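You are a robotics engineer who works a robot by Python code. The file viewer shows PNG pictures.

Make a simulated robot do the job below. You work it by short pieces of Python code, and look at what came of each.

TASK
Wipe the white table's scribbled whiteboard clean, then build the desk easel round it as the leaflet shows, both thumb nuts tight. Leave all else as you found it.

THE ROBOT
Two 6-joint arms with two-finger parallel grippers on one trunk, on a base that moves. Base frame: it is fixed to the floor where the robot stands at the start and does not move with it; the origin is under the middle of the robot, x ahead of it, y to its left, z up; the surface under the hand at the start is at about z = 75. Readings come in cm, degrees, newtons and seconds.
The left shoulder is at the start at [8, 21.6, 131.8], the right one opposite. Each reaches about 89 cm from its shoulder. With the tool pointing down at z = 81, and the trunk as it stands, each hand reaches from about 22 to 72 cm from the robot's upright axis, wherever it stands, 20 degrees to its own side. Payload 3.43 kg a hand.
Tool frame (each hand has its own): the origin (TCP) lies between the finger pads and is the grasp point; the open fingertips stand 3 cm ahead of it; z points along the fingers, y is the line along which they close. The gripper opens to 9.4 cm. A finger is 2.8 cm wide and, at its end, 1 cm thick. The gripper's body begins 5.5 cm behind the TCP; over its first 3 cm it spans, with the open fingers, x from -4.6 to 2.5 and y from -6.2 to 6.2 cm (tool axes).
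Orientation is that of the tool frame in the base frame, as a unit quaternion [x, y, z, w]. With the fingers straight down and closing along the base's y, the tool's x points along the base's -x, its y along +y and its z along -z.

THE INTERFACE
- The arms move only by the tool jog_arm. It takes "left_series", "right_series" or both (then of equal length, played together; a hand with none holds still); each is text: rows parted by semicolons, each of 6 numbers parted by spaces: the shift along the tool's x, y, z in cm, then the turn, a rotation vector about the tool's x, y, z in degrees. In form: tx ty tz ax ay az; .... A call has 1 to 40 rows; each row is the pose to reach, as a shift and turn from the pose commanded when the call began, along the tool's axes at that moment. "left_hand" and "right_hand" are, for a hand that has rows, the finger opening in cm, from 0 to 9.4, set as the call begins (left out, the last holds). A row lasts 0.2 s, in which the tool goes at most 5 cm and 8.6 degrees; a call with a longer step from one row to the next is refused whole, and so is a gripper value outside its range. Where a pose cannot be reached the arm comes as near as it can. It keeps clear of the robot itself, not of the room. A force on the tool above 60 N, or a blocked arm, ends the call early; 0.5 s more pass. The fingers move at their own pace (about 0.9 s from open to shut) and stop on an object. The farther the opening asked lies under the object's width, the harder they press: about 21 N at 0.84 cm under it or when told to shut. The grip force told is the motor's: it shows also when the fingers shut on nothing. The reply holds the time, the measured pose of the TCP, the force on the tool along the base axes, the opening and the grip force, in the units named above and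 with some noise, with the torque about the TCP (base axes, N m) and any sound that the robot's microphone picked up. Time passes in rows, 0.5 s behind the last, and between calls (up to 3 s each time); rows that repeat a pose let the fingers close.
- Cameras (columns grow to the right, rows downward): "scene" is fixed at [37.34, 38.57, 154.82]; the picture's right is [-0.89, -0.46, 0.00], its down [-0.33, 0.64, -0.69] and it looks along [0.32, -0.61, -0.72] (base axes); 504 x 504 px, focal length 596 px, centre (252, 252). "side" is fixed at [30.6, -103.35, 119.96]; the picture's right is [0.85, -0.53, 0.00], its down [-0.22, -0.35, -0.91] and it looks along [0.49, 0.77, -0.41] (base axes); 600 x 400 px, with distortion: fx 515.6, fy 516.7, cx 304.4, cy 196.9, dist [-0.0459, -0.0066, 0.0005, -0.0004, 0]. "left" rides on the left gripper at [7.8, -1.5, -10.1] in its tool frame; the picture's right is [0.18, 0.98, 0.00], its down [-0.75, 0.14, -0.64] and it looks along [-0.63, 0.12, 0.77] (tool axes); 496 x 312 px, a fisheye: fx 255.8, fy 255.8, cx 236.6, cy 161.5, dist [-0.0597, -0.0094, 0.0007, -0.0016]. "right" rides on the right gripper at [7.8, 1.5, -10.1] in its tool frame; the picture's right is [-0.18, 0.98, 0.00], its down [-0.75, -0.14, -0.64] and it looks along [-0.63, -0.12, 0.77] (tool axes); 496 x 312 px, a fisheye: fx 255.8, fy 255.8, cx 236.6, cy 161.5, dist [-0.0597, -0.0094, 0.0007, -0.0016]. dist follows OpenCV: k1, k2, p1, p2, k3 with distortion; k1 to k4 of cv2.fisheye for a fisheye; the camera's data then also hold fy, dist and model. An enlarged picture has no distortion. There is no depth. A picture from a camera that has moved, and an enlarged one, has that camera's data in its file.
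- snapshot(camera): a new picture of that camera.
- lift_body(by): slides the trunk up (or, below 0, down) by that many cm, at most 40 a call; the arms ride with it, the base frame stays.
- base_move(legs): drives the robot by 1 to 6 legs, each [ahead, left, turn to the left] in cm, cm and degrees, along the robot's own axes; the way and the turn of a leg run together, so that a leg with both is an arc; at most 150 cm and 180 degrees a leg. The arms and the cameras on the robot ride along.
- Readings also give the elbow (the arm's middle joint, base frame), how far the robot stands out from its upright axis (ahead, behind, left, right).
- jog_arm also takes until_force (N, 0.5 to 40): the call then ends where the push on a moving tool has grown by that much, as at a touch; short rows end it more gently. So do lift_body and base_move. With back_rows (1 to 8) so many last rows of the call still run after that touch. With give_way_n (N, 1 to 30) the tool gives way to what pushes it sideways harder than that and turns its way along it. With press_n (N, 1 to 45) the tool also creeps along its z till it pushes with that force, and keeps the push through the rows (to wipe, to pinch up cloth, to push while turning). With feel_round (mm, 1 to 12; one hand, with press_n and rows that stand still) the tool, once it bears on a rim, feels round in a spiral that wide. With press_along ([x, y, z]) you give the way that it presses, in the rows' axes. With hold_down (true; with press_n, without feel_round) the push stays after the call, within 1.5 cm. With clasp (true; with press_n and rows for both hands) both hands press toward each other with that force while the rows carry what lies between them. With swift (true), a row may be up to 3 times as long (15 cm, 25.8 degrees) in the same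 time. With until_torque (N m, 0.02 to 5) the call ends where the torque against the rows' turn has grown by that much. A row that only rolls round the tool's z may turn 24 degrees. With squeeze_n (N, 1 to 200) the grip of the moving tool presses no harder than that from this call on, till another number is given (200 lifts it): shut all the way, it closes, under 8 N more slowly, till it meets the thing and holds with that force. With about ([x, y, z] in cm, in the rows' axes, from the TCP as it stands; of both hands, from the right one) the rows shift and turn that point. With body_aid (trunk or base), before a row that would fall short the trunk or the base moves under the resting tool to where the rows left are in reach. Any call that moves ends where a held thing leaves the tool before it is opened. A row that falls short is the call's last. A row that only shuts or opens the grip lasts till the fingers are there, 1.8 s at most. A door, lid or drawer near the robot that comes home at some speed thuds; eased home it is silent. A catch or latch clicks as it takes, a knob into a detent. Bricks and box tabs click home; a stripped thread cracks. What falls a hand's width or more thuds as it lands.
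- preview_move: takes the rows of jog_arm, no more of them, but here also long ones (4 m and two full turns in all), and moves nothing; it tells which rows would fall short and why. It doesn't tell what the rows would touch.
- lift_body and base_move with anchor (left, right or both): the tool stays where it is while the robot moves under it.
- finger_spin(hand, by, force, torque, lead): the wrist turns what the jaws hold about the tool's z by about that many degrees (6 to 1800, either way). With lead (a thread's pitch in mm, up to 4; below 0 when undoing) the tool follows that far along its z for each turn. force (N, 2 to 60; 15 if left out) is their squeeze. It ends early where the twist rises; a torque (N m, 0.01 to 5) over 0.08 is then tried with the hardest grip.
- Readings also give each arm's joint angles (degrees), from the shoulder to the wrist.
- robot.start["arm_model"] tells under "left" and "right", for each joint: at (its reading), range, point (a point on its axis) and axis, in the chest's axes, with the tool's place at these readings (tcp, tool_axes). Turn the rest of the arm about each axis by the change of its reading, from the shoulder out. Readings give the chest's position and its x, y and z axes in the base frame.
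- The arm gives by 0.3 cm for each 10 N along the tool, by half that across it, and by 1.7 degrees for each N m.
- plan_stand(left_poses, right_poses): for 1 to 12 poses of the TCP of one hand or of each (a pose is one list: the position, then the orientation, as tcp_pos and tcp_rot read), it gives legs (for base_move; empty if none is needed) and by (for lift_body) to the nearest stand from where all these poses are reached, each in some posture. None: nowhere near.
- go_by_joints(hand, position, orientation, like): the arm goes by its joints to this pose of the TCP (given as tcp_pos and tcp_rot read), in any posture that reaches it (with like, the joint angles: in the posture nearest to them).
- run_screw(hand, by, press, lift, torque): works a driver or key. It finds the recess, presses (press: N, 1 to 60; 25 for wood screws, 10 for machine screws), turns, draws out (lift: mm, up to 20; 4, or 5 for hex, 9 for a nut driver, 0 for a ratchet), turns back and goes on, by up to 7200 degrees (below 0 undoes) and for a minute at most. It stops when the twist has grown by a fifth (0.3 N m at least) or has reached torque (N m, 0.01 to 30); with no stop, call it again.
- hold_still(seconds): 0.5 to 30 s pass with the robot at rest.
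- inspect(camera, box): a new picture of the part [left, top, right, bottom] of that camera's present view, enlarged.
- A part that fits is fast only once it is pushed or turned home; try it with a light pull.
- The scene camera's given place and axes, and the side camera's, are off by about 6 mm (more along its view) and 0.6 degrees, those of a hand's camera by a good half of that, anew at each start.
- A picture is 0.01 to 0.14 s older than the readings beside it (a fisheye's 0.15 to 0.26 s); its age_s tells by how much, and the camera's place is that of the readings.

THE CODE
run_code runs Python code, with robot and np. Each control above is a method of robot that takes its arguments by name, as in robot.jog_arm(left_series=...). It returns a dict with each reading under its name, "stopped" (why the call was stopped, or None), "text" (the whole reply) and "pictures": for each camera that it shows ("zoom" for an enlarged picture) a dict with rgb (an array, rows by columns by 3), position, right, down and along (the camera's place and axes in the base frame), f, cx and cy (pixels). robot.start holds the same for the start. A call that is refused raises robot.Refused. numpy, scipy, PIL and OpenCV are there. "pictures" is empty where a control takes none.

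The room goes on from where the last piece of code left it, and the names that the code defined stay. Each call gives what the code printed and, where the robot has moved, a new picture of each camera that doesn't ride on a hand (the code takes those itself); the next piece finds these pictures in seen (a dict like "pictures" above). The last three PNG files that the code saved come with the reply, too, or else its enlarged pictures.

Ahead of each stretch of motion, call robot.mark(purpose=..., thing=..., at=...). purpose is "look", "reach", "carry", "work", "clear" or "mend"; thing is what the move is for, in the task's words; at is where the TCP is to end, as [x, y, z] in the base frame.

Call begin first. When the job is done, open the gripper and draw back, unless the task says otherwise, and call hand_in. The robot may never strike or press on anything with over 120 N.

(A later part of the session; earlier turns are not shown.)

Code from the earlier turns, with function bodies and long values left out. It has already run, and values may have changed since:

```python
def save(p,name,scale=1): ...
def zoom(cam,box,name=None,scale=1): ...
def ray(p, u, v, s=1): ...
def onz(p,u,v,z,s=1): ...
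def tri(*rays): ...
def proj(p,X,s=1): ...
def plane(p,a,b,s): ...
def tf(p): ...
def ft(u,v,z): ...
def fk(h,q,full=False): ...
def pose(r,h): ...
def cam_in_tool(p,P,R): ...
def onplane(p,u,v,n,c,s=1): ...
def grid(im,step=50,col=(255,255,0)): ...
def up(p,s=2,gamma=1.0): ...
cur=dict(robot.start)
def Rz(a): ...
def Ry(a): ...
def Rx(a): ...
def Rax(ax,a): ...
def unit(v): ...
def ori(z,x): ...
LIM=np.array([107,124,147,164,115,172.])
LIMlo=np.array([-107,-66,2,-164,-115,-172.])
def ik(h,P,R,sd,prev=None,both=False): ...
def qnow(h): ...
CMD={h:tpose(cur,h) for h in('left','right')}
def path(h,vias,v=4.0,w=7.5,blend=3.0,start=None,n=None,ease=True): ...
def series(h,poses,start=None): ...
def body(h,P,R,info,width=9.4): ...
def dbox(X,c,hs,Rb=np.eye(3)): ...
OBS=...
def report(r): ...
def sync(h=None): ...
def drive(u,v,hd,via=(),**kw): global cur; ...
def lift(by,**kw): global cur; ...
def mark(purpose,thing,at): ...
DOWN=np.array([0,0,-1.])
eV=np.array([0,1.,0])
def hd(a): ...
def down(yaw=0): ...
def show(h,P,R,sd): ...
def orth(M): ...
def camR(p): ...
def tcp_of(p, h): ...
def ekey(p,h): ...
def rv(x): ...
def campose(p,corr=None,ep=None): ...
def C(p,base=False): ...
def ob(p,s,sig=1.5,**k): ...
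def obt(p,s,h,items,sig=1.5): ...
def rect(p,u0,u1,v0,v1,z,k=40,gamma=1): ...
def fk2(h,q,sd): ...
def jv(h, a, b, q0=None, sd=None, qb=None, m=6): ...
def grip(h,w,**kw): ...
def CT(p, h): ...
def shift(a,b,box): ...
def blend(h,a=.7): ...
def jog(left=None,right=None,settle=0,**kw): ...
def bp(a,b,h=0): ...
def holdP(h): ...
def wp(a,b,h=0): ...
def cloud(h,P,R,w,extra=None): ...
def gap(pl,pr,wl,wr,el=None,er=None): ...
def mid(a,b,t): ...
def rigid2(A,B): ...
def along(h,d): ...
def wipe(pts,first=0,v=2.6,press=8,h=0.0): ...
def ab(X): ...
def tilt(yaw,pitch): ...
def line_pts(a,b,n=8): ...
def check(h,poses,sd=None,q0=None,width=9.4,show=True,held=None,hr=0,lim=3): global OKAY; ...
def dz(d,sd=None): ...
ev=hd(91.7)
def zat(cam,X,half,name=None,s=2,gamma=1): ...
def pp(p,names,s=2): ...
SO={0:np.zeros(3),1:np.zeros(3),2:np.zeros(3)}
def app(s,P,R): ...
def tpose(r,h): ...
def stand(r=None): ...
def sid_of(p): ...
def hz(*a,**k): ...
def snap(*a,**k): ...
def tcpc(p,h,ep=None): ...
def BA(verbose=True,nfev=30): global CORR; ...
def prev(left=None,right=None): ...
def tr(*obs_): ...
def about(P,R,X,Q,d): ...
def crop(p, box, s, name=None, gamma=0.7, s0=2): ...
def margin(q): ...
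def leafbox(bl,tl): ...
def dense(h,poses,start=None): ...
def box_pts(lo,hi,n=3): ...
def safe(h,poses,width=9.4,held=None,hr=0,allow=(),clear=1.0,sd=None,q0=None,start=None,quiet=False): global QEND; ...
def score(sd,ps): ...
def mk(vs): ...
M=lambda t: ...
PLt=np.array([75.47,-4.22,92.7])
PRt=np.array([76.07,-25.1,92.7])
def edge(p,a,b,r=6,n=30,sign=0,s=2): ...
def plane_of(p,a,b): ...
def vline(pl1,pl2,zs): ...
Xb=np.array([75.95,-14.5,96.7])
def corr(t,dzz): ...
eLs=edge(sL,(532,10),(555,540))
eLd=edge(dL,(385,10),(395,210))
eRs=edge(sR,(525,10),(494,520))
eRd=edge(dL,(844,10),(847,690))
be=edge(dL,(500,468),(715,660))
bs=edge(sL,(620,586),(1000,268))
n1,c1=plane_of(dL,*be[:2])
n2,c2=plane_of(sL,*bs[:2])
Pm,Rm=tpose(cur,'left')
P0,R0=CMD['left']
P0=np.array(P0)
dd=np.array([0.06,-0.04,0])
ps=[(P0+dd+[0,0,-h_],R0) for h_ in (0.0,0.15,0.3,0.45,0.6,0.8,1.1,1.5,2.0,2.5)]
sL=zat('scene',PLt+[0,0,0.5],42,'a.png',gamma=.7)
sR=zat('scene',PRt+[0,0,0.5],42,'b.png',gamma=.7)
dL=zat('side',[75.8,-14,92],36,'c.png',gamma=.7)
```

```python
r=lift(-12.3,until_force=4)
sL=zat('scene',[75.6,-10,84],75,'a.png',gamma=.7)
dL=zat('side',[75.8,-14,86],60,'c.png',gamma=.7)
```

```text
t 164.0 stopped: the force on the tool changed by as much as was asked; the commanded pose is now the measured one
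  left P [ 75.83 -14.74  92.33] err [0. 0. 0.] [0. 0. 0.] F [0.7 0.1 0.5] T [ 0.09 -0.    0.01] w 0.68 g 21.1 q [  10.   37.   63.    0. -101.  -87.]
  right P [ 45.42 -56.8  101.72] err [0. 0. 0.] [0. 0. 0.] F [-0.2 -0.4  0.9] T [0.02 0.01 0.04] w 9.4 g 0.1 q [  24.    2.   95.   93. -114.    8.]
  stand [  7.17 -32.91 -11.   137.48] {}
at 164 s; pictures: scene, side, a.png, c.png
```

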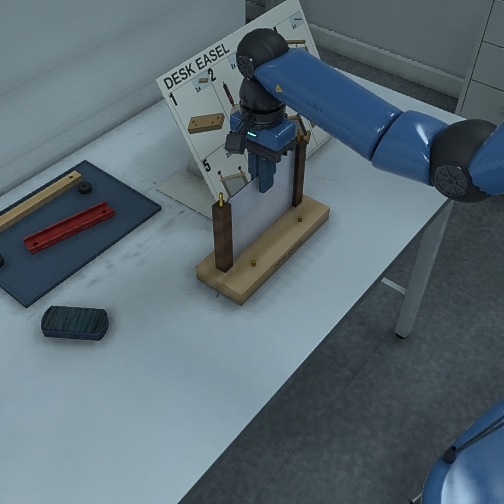

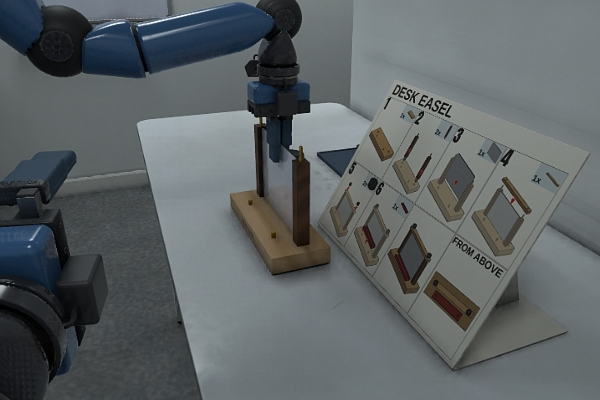

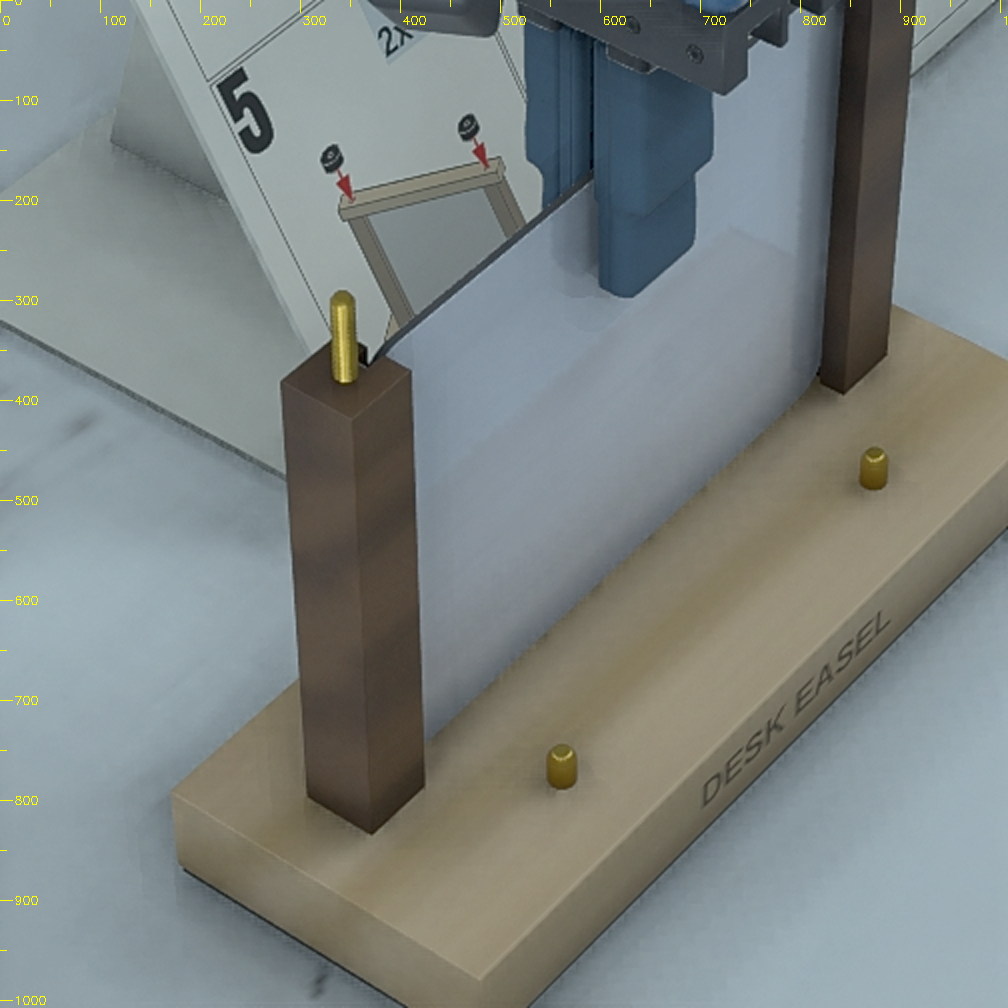

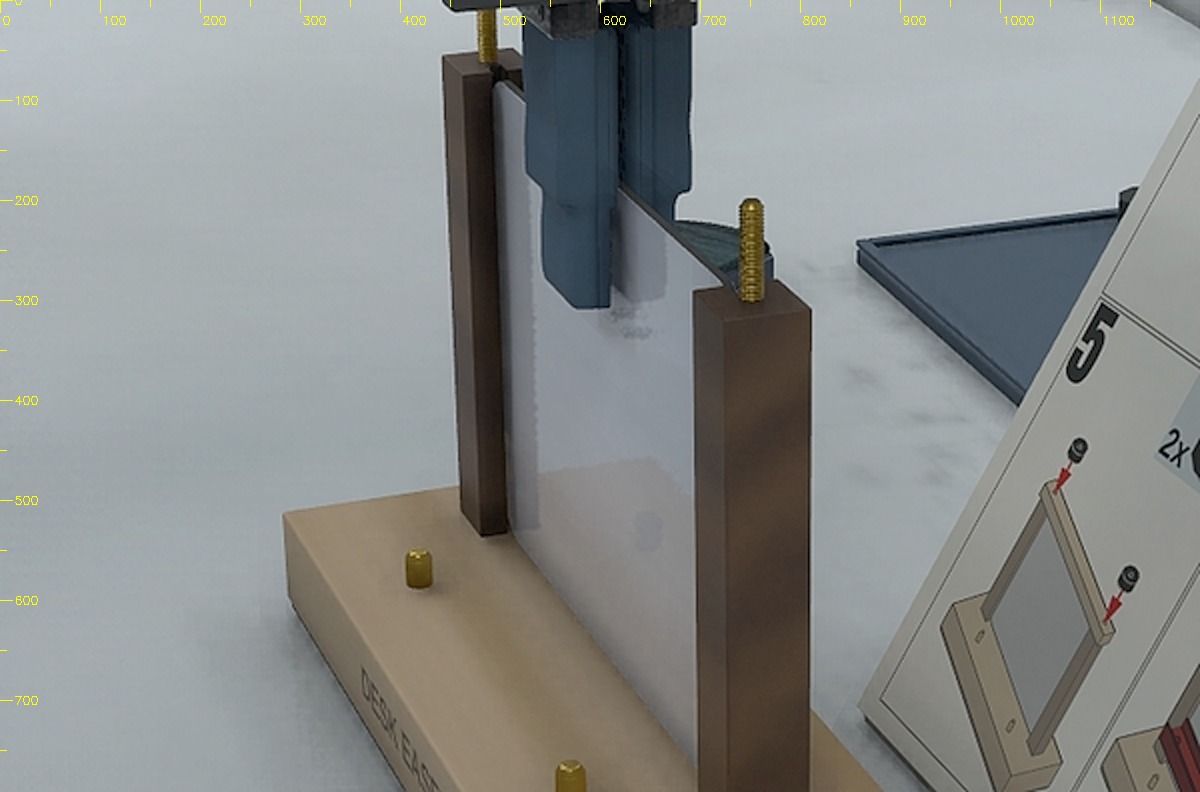

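```python
print(LIM,LIMlo)
OBS['board']=(np.array([75.79,-14.65,85.5]),np.array([0.2,9.8,7.15]),Rz(1.7))
def rng(sd3,P,R,h='left',mm=3,rr=1.5):
    o=[]
    for cz in np.arange(100,151,1.0):
        sols,info=ik(h,np.array(P,float),R,np.r_[sd3,cz],both=True);q=[x for x in sols if x[4]<0][0]
        if margin(q)>mm and info['reach']>rr:o.append((cz,q))
    return (o[0][0],o[-1][0],o[len(o)//2][1].round().tolist()) if o else None
T={'bar+V':((116.45,11.7,78.8),ori(DOWN,eV)),'bar-V':((116.45,1.75,78.8),ori(DOWN,-eV)),
'bar+V place':((75.64,-9.7,99),ori(DOWN,ev)),'bar+V low':((75.64,-9.7,95.8),ori(DOWN,ev)),'bar-V place':((75.9,-19.6,99),ori(DOWN,-ev)),
'nut1':((112.2,-3.6,79),down(0)),'nut2':((108.7,19.3,79),down(0)),
'nutL':((75.47,-4.2,99.5),down(0)),'nutR':((76.1,-25.05,99.5),down(0)),'nutR low':((76.1,-25.05,97.3),down(0)),
'ledge':((104,5.6,79),ori(DOWN,hd(78))),'ledge place':((70.5,-14.85,83),Ry(-5)@ori(DOWN,ev))}
for sd3 in ([32,8,-55],[32,12,-55],[32,10,-60]):
    print(sd3)
    for k,(P_,R_) in T.items(): print('  ',k,rng(sd3,P_,R_))
print(r['text'][-700:])
```

```text
[107. 124. 147. 164. 115. 172.] [-107.  -66.    2. -164. -115. -172.]
[32, 8, -55]
   bar+V (np.float64(110.0), np.float64(123.0), [53.0, 51.0, 50.0, 0.0, -101.0, -88.0])
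   bar-V (np.float64(108.0), np.float64(120.0), [44.0, 54.0, 49.0, 0.0, -103.0, 101.0])
   bar+V place (np.float64(148.0), np.float64(150.0), [7.0, -5.0, 114.0, 0.0, -109.0, -41.0])
   bar+V low (np.float64(145.0), np.float64(150.0), [7.0, -6.0, 111.0, 0.0, -105.0, -41.0])
   bar-V place (np.float64(147.0), np.float64(150.0), [-2.0, 8.0, 100.0, 0.0, -107.0, 149.0])
   nut1 (np.float64(113.0), np.float64(127.0), [38.0, 46.0, 54.0, 0.0, -100.0, 17.0])
   nut2 (np.float64(119.0), np.float64(137.0), [61.0, 33.0, 64.0, 0.0, -97.0, -6.0])
   nutL (np.float64(148.0), np.float64(150.0), [15.0, -11.0, 121.0, 0.0, -110.0, 40.0])
   nutR (np.float64(146.0), np.float64(150.0), [-6.0, 15.0, 92.0, 0.0, -107.0, 61.0])
   nutR low (np.float64(144.0), np.float64(150.0), [-6.0, 15.0, 90.0, 0.0, -105.0, 61.0])
   ledge (np.float64(122.0), np.float64(143.0), [46.0, 25.0, 68.0, 0.0, -93.0, -93.0])
   ledge place (np.float64(131.0), np.float64(150.0), [-8.0, -6.0, 100.0, -4.0, -92.0, -25.0])
[32, 12, -55]
   bar+V (np.float64(109.0), np.float64(123.0), [49.0, 52.0, 50.0, 0.0, -102.0, -84.0])
   bar-V (np.float64(106.0), np.float64(117.0), [41.0, 57.0, 46.0, 0.0, -103.0, 104.0])
   bar+V place (np.float64(148.0), np.float64(150.0), [3.0, -0.0, 109.0, 0.0, -109.0, -36.0])
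   bar+V low (np.float64(145.0), np.float64(150.0), [3.0, -1.0, 106.0, 0.0, -105.0, -36.0])
   bar-V place (np.float64(146.0), np.float64(150.0), [-5.0, 13.0, 94.0, 0.0, -107.0, 152.0])
   nut1 (np.float64(111.0), np.float64(125.0), [35.0, 49.0, 51.0, 0.0, -101.0, 20.0])
   nut2 (np.float64(119.0), np.float64(138.0), [57.0, 32.0, 63.0, 0.0, -95.0, -2.0])
   nutL (np.float64(148.0), np.float64(150.0), [9.0, -7.0, 117.0, 0.0, -110.0, 46.0])
   nutR (np.float64(144.0), np.float64(150.0), [-8.0, 21.0, 85.0, 0.0, -106.0, 63.0])
   nutR low (np.float64(142.0), np.float64(150.0), [-8.0, 21.0, 83.0, 0.0, -104.0, 63.0])
   ledge (np.float64(122.0), np.float64(142.0), [41.0, 26.0, 68.0, 0.0, -94.0, -88.0])
   ledge place (np.float64(130.0), np.float64(150.0), [-11.0, 0.0, 96.0, -5.0, -94.0, -23.0])
[32, 10, -60]
   bar+V (np.float64(110.0), np.float64(124.0), [58.0, 50.0, 52.0, 0.0, -102.0, -88.0])
   bar-V (np.float64(108.0), np.float64(121.0), [49.0, 53.0, 49.0, 0.0, -102.0, 101.0])
   bar+V place (np.float64(148.0), np.float64(150.0), [12.0, -5.0, 114.0, 0.0, -109.0, -40.0])
   bar+V low (np.float64(145.0), np.float64(150.0), [12.0, -6.0, 111.0, 0.0, -105.0, -40.0])
   bar-V place (np.float64(147.0), np.float64(150.0), [2.0, 7.0, 100.0, 0.0, -107.0, 149.0])
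   nut1 (np.float64(113.0), np.float64(128.0), [43.0, 45.0, 55.0, 0.0, -99.0, 17.0])
   nut2 (np.float64(119.0), np.float64(138.0), [66.0, 32.0, 63.0, 0.0, -95.0, -6.0])
   nutL (np.float64(148.0), np.float64(150.0), [19.0, -11.0, 121.0, 0.0, -110.0, 41.0])
   nutR (np.float64(146.0), np.float64(150.0), [-1.0, 15.0, 92.0, 0.0, -107.0, 61.0])
   nutR low (np.float64(144.0), np.float64(150.0), [-1.0, 15.0, 91.0, 0.0, -105.0, 61.0])
   ledge (np.float64(122.0), np.float64(143.0), [50.0, 24.0, 69.0, 0.0, -93.0, -92.0])
   ledge place (np.float64(131.0), np.float64(150.0), [-4.0, -6.0, 100.0, -4.0, -92.0, -25.0])
 0.0, -100.8, -87.0]
left_elbow: [40.06, -22.89, 110.84]
right_tcp_pos: [32.28, -65.17, 101.72]
right_tcp_rot: [0.145, 0.694, 0.691, 0.142]
right_ft_force: [-0.3, -0.3, 0.9]
right_torque: [0.02, 0.01, 0.04]
right_width: 9.4
right_grip_force: 0.1
right_joint angles: [23.5, 2.5, 0.0, 94.8, 93.0, -113.6, 8.1]
right_elbow: [2.1, -60.52, 101.52]
trunk travel left (down, up): [-70.8, 13.2]
robot x, y, heading: [-0.14, -33.75, -23.3]
stands out: [69.1, 39.2, 41.4, 40.9]
chest position: [0.0, -33.68, 137.48]
chest axes: [[0.9165, -0.4001, -0.0002], [0.4001, 0.9165, 0.0], [0.0002, -0.0001, 1.0]]
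stopped: the force on the tool changed by as much as was asked; the commanded pose is now the measured one
at 164 s; pictures: none, as the robot has not moved
```

```python
S2=np.array([32,10,-55.]);s3=stand()
def xfer(P,R,sa,sb):
    Q=Rz(sb[2]-sa[2]);return np.array([sb[0],sb[1],0])+Q@(np.array(P,float)-[sa[0],sa[1],0]),Q@R
Rbar=ori(DOWN,eV)
Ppre,Rpre=xfer([116.0,11.7,100],Rbar,S2,s3);print(Ppre)
P0,R0=CMD['left'];P0=np.array(P0)
ps=[CMD['left']]*2+path('left',[(P0+[0,0,6.5],R0),(P0+[0,4,7.8],Ry(-4)@R0),((73,6,100.3),Ry(-3)@mid((P0,R0),(P0,Rpre),.5)[1]),(Ppre,Rpre)],blend=1.5)
ok=safe('left',ps,width=4.4) and prev(left=ps)
if ok:
    qe=QEND.copy();PR,RR=CMD['right']
    for t in np.linspace(0.1,1,10):
        sd=np.r_[s3[:3]+(S2-s3[:3])*t,s3[3]]
        a_=xfer(Ppre,Rpre,s3,sd);b_=xfer(PR,RR,s3,sd)
        o1=safe('left',[a_],width=4.4,sd=sd,q0=qe,start=a_,quiet=True,clear=3);
        B=body('right',*b_,ik('right',*b_,sd,qnow('right'))[1]);cl=min(dbox(X,*b).min()-rad for X,rad in B.values() for b in OBS.values())
        print(round(t,1),a_[0].round(1),o1,b_[0].round(1),round(cl,1));ok=ok and o1 and cl>3
print(ok)
```

```text
[ 66.42  26.67 100.  ]
left OK rows 17 margin 3.5 reach 4.2 qmin [   9.   37.   53.   -0. -112.  -91.] qmax [  51.   50.   77.    1. -100.  -86.] qend [  51.   50.   53.    0. -103.  -86.] 
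   near {('fing', 'board'): (2.0, 3), ('fing', 'studL'): (2.6, 7)}  
preview: every row is in reach
0.1 [ 73.3  26.2 100. ] True [ 46.  -55.4 101.7] 22.0
0.2 [ 79.8  25.5 100. ] True [ 46.3 -53.8 101.7] 21.9
0.3 [ 85.9  24.4 100. ] True [ 46.4 -52.  101.7] 21.8
0.4 [ 91.6  23.1 100. ] True [ 46.3 -50.1 101.7] 21.8
0.5 [ 96.8  21.6 100. ] True [ 46.1 -47.9 101.7] 21.8
0.6 [101.6  19.9 100. ] True [ 45.7 -45.6 101.7] 21.9
0.7 [105.9  18.  100. ] True [ 45.2 -43.  101.7] 22.0
0.8 [109.8  15.9 100. ] True [ 44.5 -40.2 101.7] 22.2
0.9 [113.1  13.8 100. ] True [ 43.8 -37.1 101.7] 22.4
1.0 [116.   11.7 100. ] True [ 42.9 -33.8 101.7] 22.7
True
at 164 s; pictures: scene, side
```

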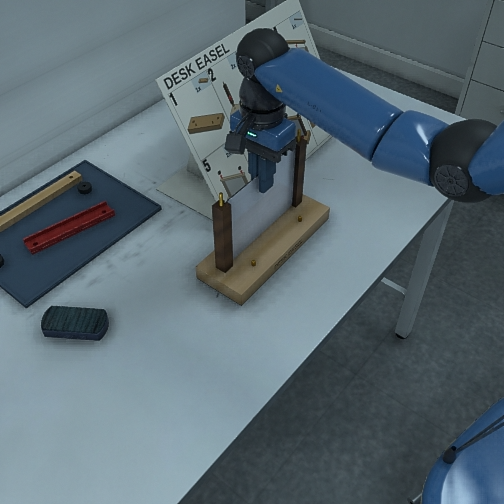

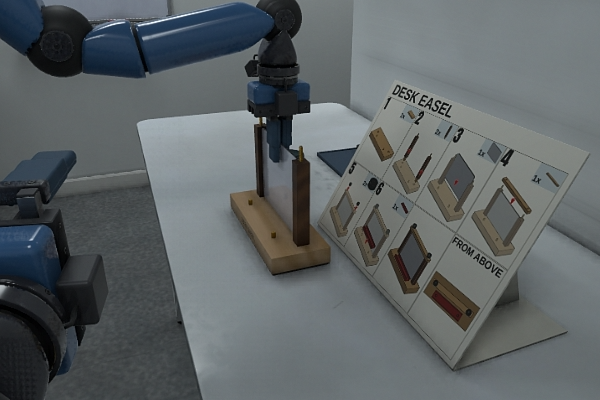

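```python
t1=zat('scene',[111,-2,76.5],42,'a.png',gamma=.7)
t2=zat('scene',[108,14,76.5],42,'b.png',gamma=.7)
if ok:
    mark('clear','whiteboard',Ppre)
    r=jog(left=ps,lw=4.4)
    e1=zat('side',[75.8,-14,86],60,'c.png',gamma=.7)
```

```text
t 168.3 stopped: None
  left P [ 66.16  26.82 100.05] err [-0.26  0.15  0.05] [-0.3 -0.3  0.2] F [0.  0.  0.4] T [ 0.01 -0.01  0.  ] w 4.36 g 0.1 q [  52.   50.   53.    0. -103.  -86.]
  right P [ 45.41 -56.8  101.71] err [-0.01 -0.   -0.01] [0. 0. 0.] F [0.2 0.1 0.4] T [ 0.02 -0.03 -0.03] w 9.4 g 0.0 q [  24.    2.   95.   93. -114.    8.]
  stand [  7.18 -32.92 -11.   137.48] {"left joints allow a turn about the tool's z of": [80.0, -250.0]}
at 168 s; pictures: scene, side, a.png, b.png, c.png
```

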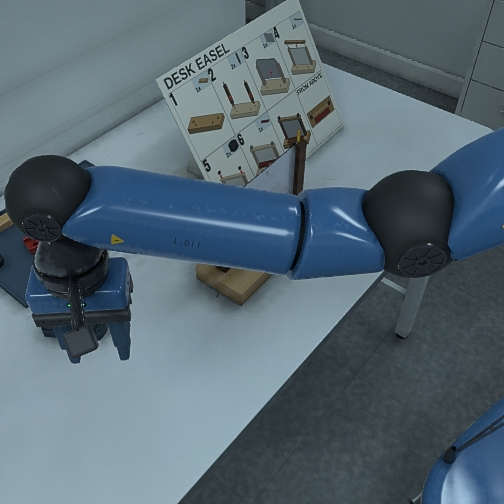

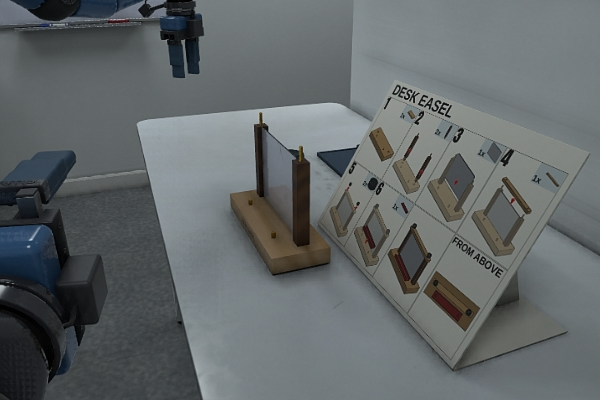

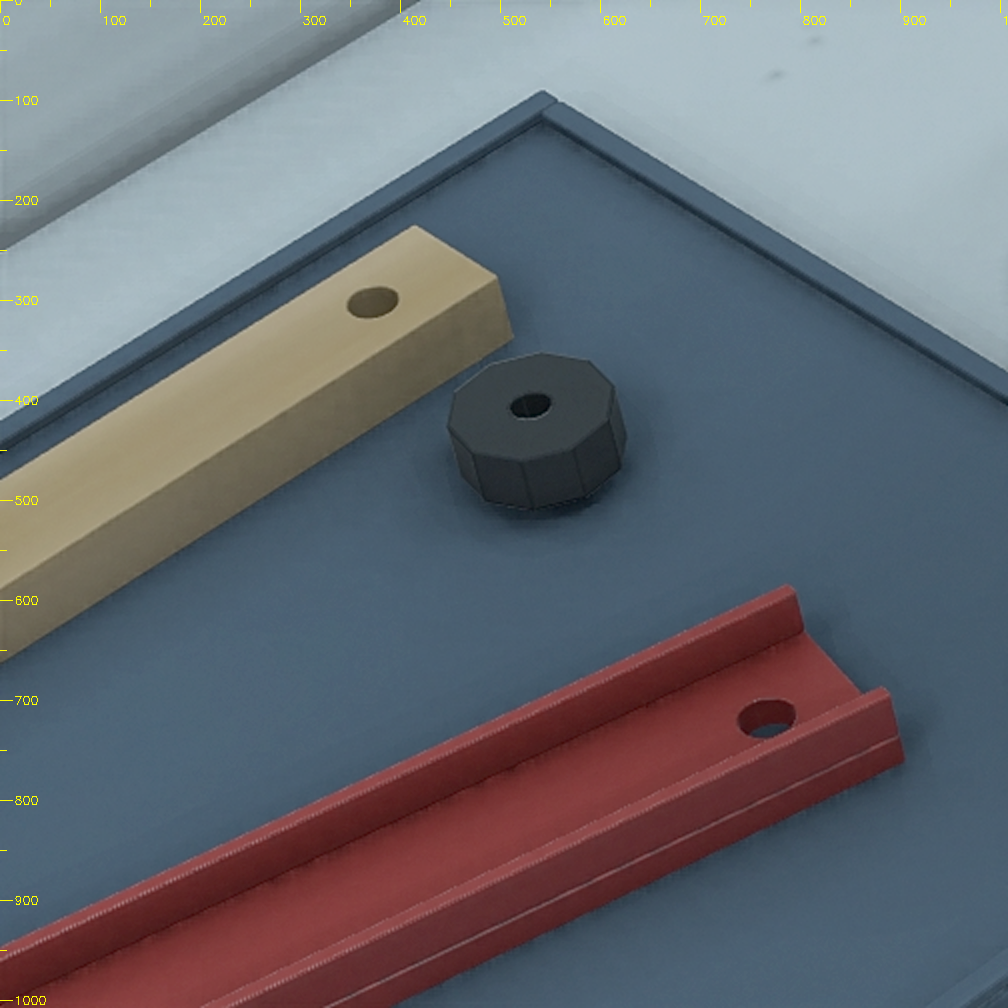

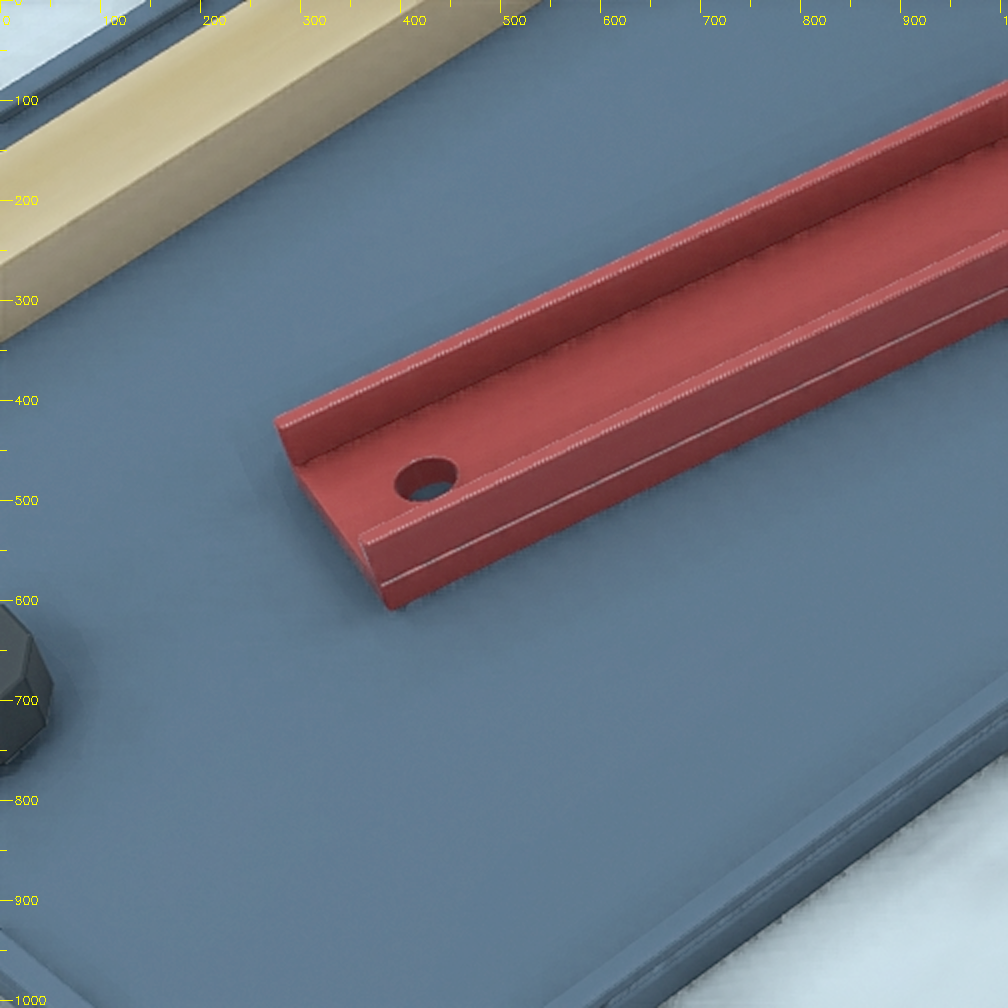

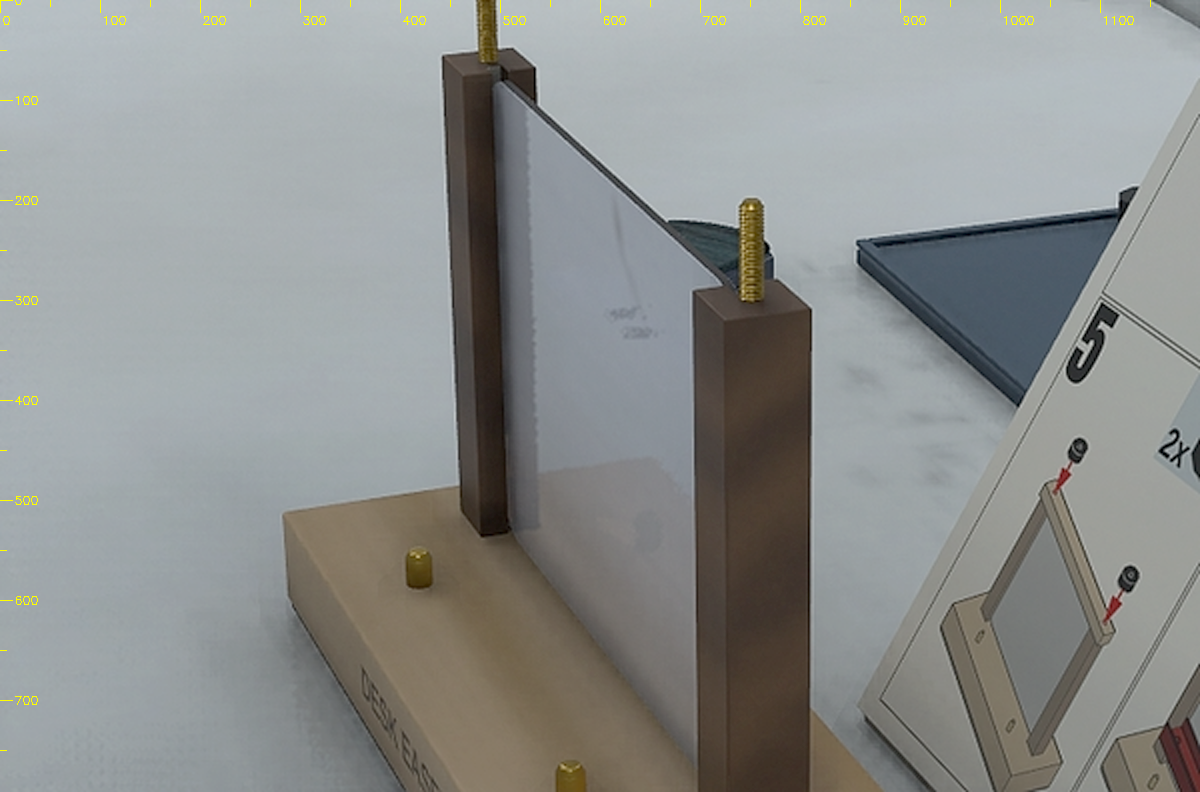

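```python
for nm,p_,q,z_ in [('bar holeR',t1,(373,302),76.97),('bar far cor',t1,(415,225),76.97),('bar near cor',t1,(497,277),76.97),('nut1',t1,(530,405),77.1),('ledgeR',t1,(766,718),76.15),('ledgeL',t2,(426,478),76.15),('rim in',t1,(548,112),76.2),('rim in2',t1,(0,443),76.2)]:
    print(nm,onz(C(p_),*q,z_,2).round(2))
mark('reach','top bar',[116.45,11.7,78.8])
r=drive(*S2)
SID=4;SO[4]=np.zeros(3);sync()
print(stand(),CMD['left'][0])
p=snap('left','a.png');pr=snap('right','b.png')
```

```text
bar holeR [116.49  -3.75  76.97]
bar far cor [117.57  -5.52  76.97]
bar near cor [115.39  -5.51  76.97]
nut1 [112.2   -3.62  77.1 ]
ledgeR [104.23  -1.61  76.15]
ledgeL [107.26  12.08  76.15]
rim in [119.15  -9.54  76.2 ]
rim in2 [119.23   2.09  76.2 ]
legs [[-2.62, 50.75, -44.0]]
t 172.1 stopped: None
  left P [116.17  13.06  99.97] err [0. 0. 0.] [0. 0. 0.] F [ 0.   0.8 -1.2] T [0.03 0.01 0.03] w 4.36 g 0.0 q [  52.   50.   53.    0. -103.  -86.]
  right P [ 43.58 -33.3  101.76] err [0. 0. 0.] [0. 0. 0.] F [-0.9  0.4 -0.3] T [-0.04  0.02 -0.02] w 9.4 g 0.0 q [  24.    2.   95.   93. -114.    8.]
  stand [ 32.2   10.29 -54.6  137.62] {}
[ 32.2   10.29 -54.6  137.62] [116.17  13.06  99.97]
at 172 s; pictures: scene, side, a.png, b.png
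```

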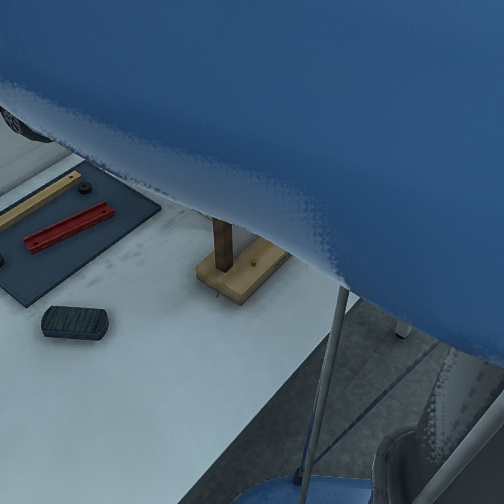

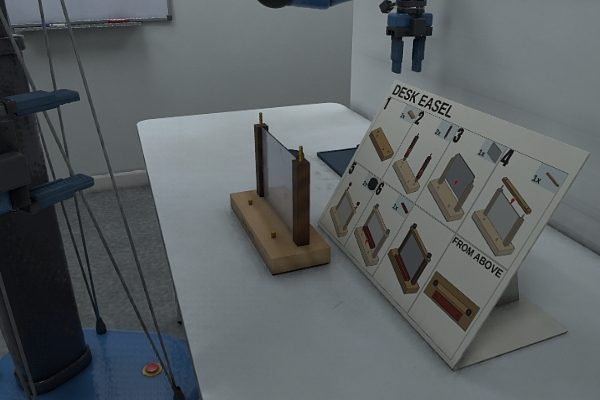

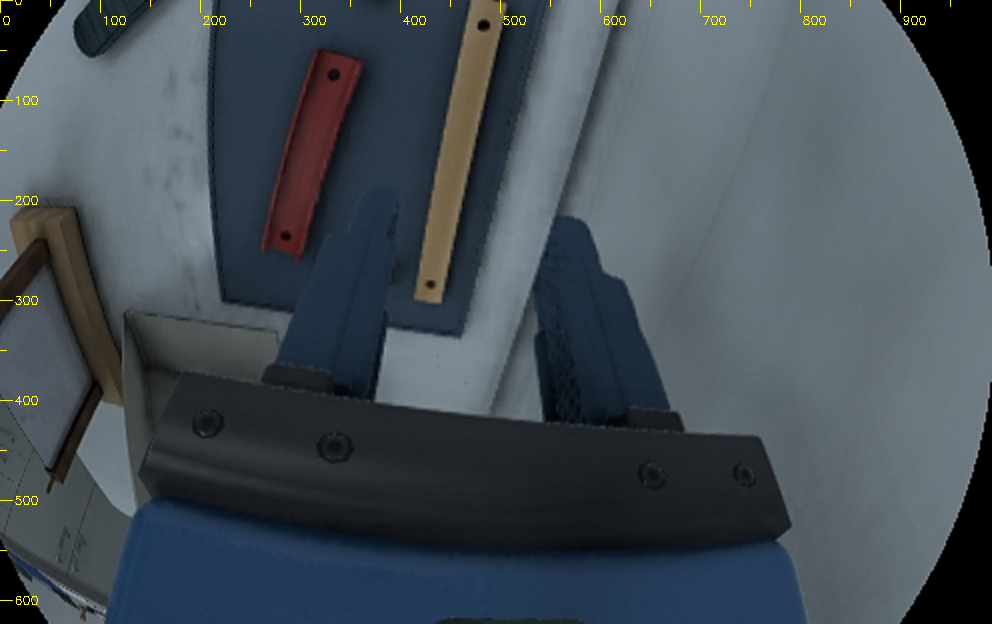

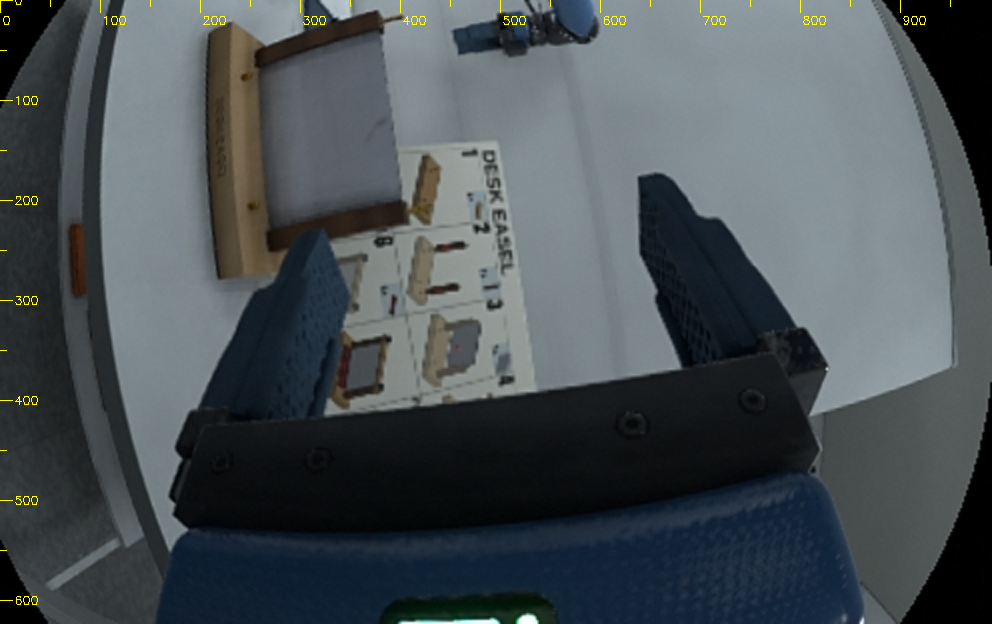

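```python
l1=hz('left',[140,0,300,160],'a.png',gamma=.7)
r1=hz('right',[90,0,240,150],'b.png',gamma=.7)
```

```text
at 172 s; pictures: a.png, b.png
```

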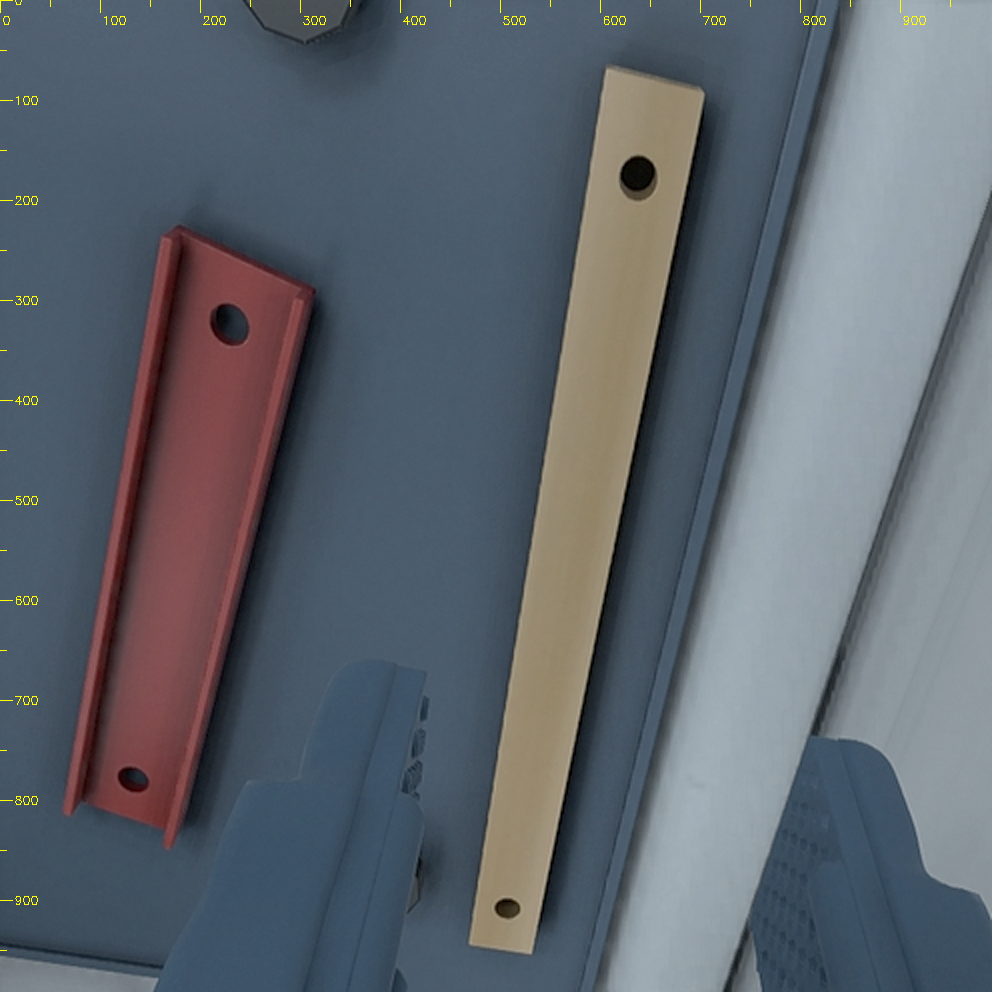

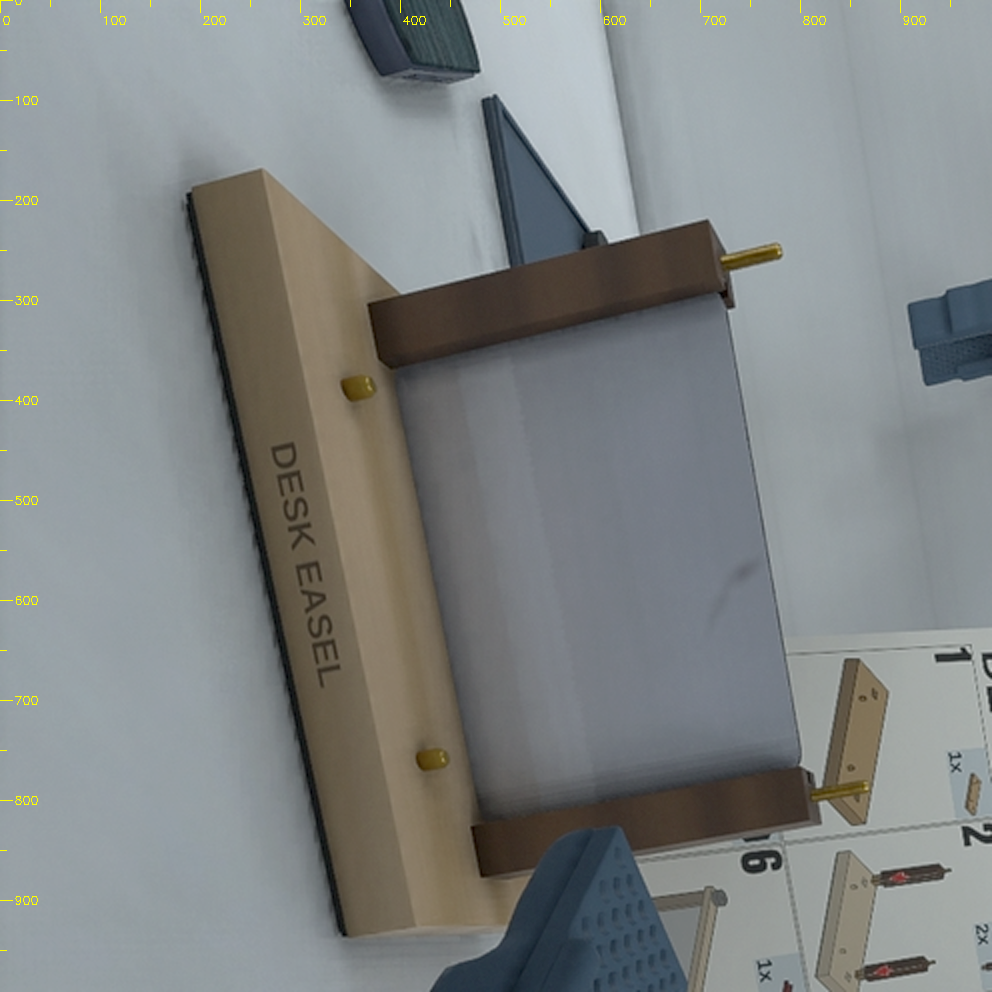

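```python
c_=C(l1)
for nm,q,z_ in [('holeL',(638,179),76.97),('holeR',(507,908),76.97),('c1',(606,69),76.97),('c2',(704,93),76.97),('c3',(469,944),76.97),('c4',(532,954),76.97),('ledgeL',(229,325),76.15),('ledgeR',(133,780),76.15),('rim',(806,0),76.2),('rim',(581,990),76.2)]:
    print(nm,onz(c_,*q,z_,2).round(2))
print('studL',proj(C(r1),np.array([75.47,-4.2,95.14]),2),'studR',proj(C(r1),np.array([76.1,-25.05,95.13]),2))
```

```text
holeL [116.2   17.22  76.97]
holeR [116.19  -3.64  76.97]
c1 [115.1   19.03  76.97]
c2 [117.29  19.04  76.97]
c3 [115.13  -5.41  76.97]
c4 [117.32  -5.42  76.97]
ledgeL [106.9   12.19  76.15]
ledgeR [103.87  -1.55  76.15]
rim [119.11  20.99  76.2 ]
rim [119.4   -7.34  76.2 ]
studL [782.31 247.97] studR [868.65 784.08]
at 172 s; pictures: none, as the robot has not moved
```

```python
OBS.pop('tray',None)
OBS['trayfloor']=(np.array([108.3,5.8,75.3]),np.array([11.6,15.8,0.35]),np.eye(3))
OBS['rimfar']=(np.array([119.45,5.8,75.6]),np.array([0.25,15.8,0.6]),np.eye(3))
Pb=np.array([116.2,11.05,78.85]);Rbar=ori(DOWN,hd(90.04))
sd=stand().copy();sd[3]-=17
st=dz(-17)['left'] if isinstance(dz(-17),dict) else None
st=(np.array(CMD['left'][0])-[0,0,17],CMD['left'][1])
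ps=path('left',[(Pb+[0,0,2.2],Rbar)],start=st)
ok=safe('left',ps+[(Pb,Rbar)],width=3.3,sd=sd,start=st,clear=0.15)
PR,RR=CMD['right'];b_=(np.array(PR)-[0,0,17],RR);B=body('right',*b_,ik('right',*b_,sd,qnow('right'))[1]);print(min(dbox(X,*b).min()-rad for X,rad in B.values() for b in OBS.values()))
```

```text
left OK rows 4 margin 12.5 reach 2.8 qmin [  50.   50.   46.    0. -102.  -86.] qmax [ 52.  50.  53.   0. -95. -85.] qend [ 50.  50.  46.   0. -95. -85.] 
   near {('fing', 'rimfar'): (0.3, 3), ('fing', 'trayfloor'): (0.2, 3), ('fing', 'table'): (0.8, 3)}  
8.868466170213908
at 172 s; pictures: none, as the robot has not moved
```

```python
if ok:
    mark('reach','top bar',Pb)
    r=lift(-17)
    ps=path('left',[(Pb+[0,0,1.9],Rbar)])
    if safe('left',ps,width=3.3) and prev(left=ps):
        r=jog(left=ps,lw=3.3,settle=2)
        p=snap('left','a.png');l2=hz('left',[150,0,350,200],'b.png',gamma=.7)
```

```text
t 174.7 stopped: None
  left P [116.2   13.05  83.01] err [0. 0. 0.] [0. 0. 0.] F [ 0.4  0.2 -0.2] T [-0.    0.01  0.01] w 4.36 g 0.1 q [  52.   50.   53.    0. -103.  -86.]
  right P [ 43.54 -33.16  84.8 ] err [0. 0. 0.] [0. 0. 0.] F [-0.7  0.4 -0.1] T [-0.03 -0.02  0.02] w 9.4 g 0.1 q [  24.    2.   95.   93. -114.    8.]
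  stand [ 32.27  10.3  -54.6  120.52] {}
left OK rows 3 margin 12.2 reach 3.5 qmin [  50.   50.   49.    0. -103.  -86.] qmax [ 52.  50.  53.   0. -99. -85.] qend [ 50.  50.  49.   0. -99. -85.] 
   near {('fing', 'rimfar'): (1.6, 2), ('fing', 'trayfloor'): (2.1, 2), ('fing', 'table'): (2.8, 2)}  
preview: every row is in reach
t 175.8 stopped: None
  left P [116.27  11.04  80.68] err [ 0.07 -0.01 -0.07] [-0.2 -0.   0.1] F [ 1.4  0.7 -0.3] T [ 0.   -0.01  0.02] w 3.3 g 0.2 q [ 50.  50.  49.   0. -99. -85.]
  right P [ 43.54 -33.2   84.76] err [-0.   -0.03 -0.04] [0. 0. 0.] F [ 0.4 -1.   0.3] T [-0.03 -0.03  0.05] w 9.4 g 0.0 q [  24.    2.   95.   93. -114.    8.]
  stand [ 32.28  10.29 -54.6  120.52] {'left_mean force': [0.43, -0.08, -0.09], 'right_mean force': [-0.24, 0.19, 0.08], "left joints allow a turn about the tool's z of": [80.0, -250.0]}
at 176 s; pictures: scene, side, a.png, b.png
```

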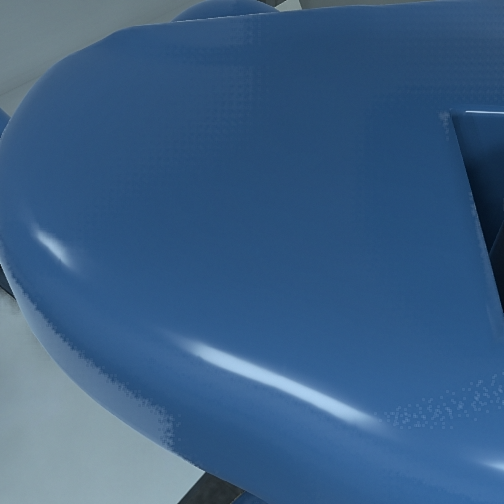

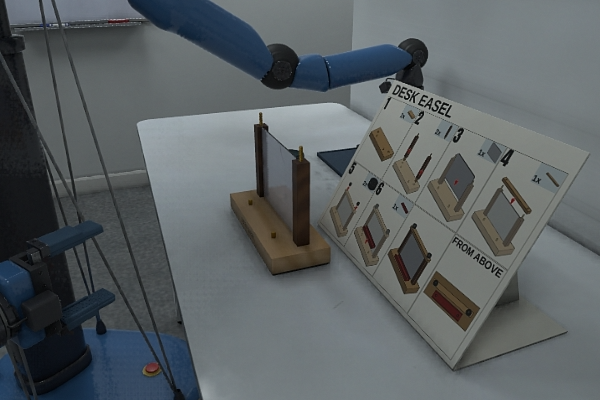

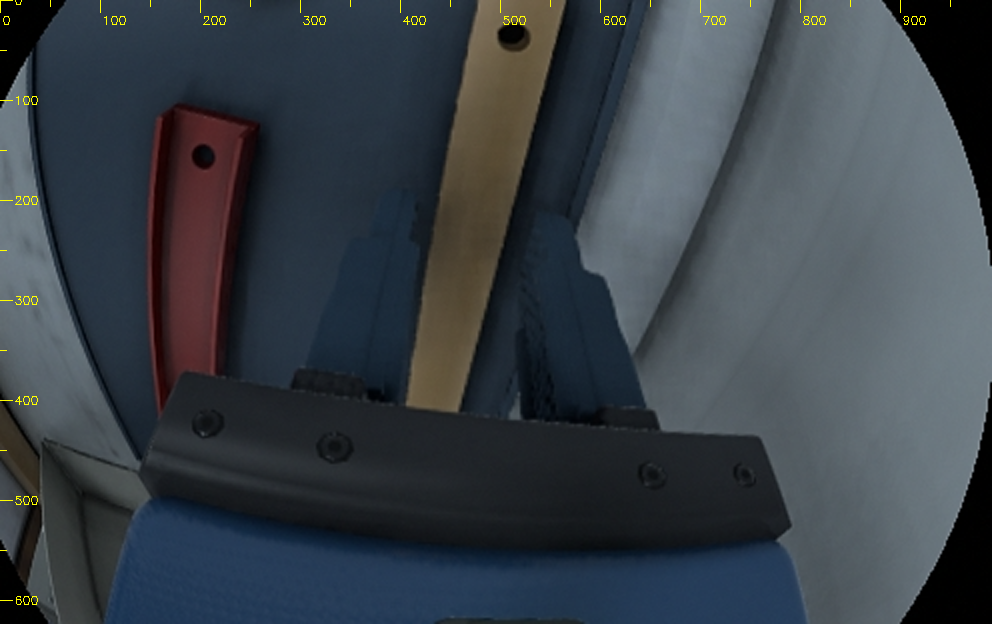

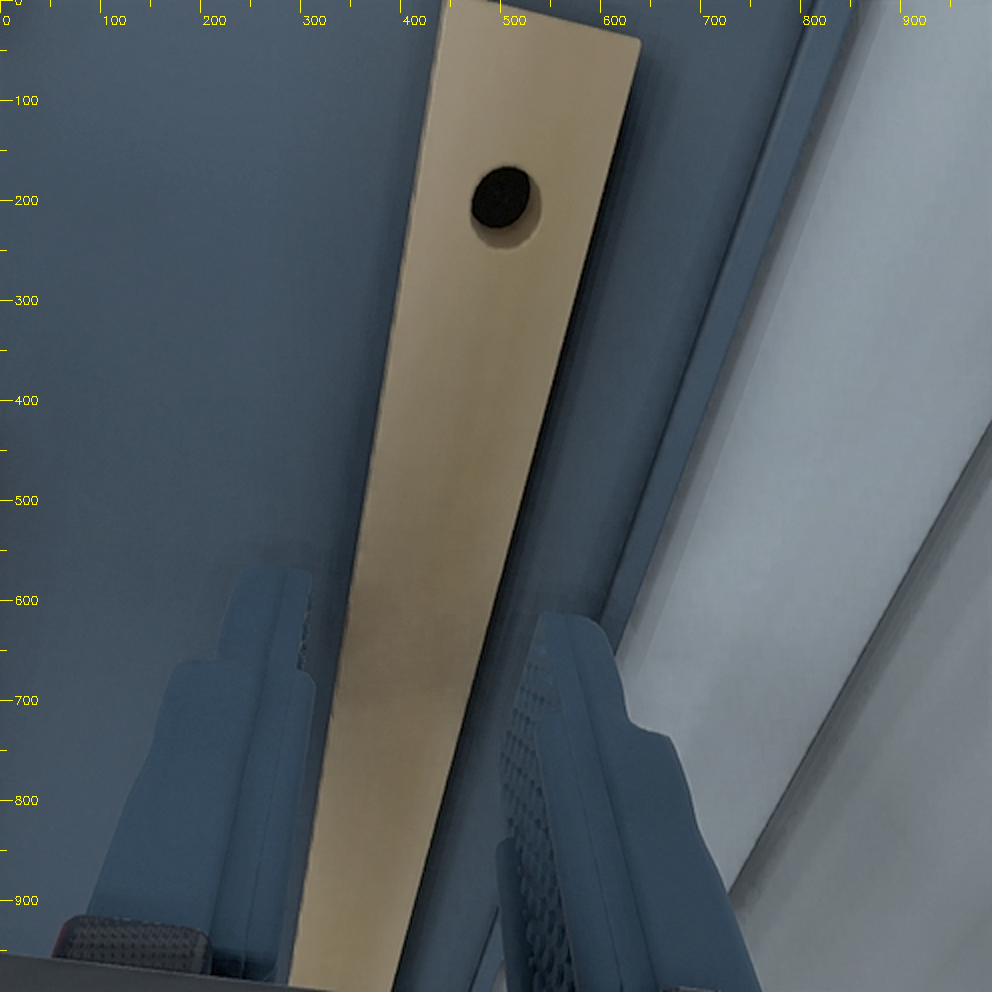

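```python
ct=CT(l2,'left')
eA=edge(l2,(442,20),(293,960),r=8);eB=edge(l2,(637,60),(398,970),r=8);print(eA,eB)
for zz in (3.6,3.71,3.8):
    A_=[onplane(ct,*q,[0,0,1],zz,2) for q in eA[:2]];B_=[onplane(ct,*q,[0,0,1],zz,2) for q in eB[:2]]
    print(zz,np.round(A_,2).tolist(),np.round(B_,2).tolist(),onplane(ct,506,207,[0,0,1],zz,2).round(2))
print(tr((l1,638,179,2),(l2,506,207,2)), tr((l1,704,93,2),(l2,641,42,2)))
```

```text
(array([441.57,  19.93]), array([292.71, 959.95]), 0.55) (array([637.45,  60.12]), array([396.33, 969.56]), 0.09)
3.6 [[7.75, -1.06, 3.6], [-7.71, -1.13, 3.6]] [[7.81, 1.15, 3.6], [-7.63, 1.07, 3.6]] [6.2  0.04 3.6 ]
3.71 [[7.75, -1.06, 3.71], [-7.84, -1.13, 3.71]] [[7.81, 1.17, 3.71], [-7.75, 1.09, 3.71]] [6.19 0.06 3.71]
3.8 [[7.75, -1.06, 3.8], [-7.94, -1.13, 3.8]] [[7.81, 1.19, 3.8], [-7.85, 1.11, 3.8]] [6.18 0.06 3.8 ]
(array([116.13,  17.37,  78.41]), [0.0, 0.0]) (array([117.27,  19.02,  77.45]), [0.04, 0.04])
at 176 s; pictures: none, as the robot has not moved
```

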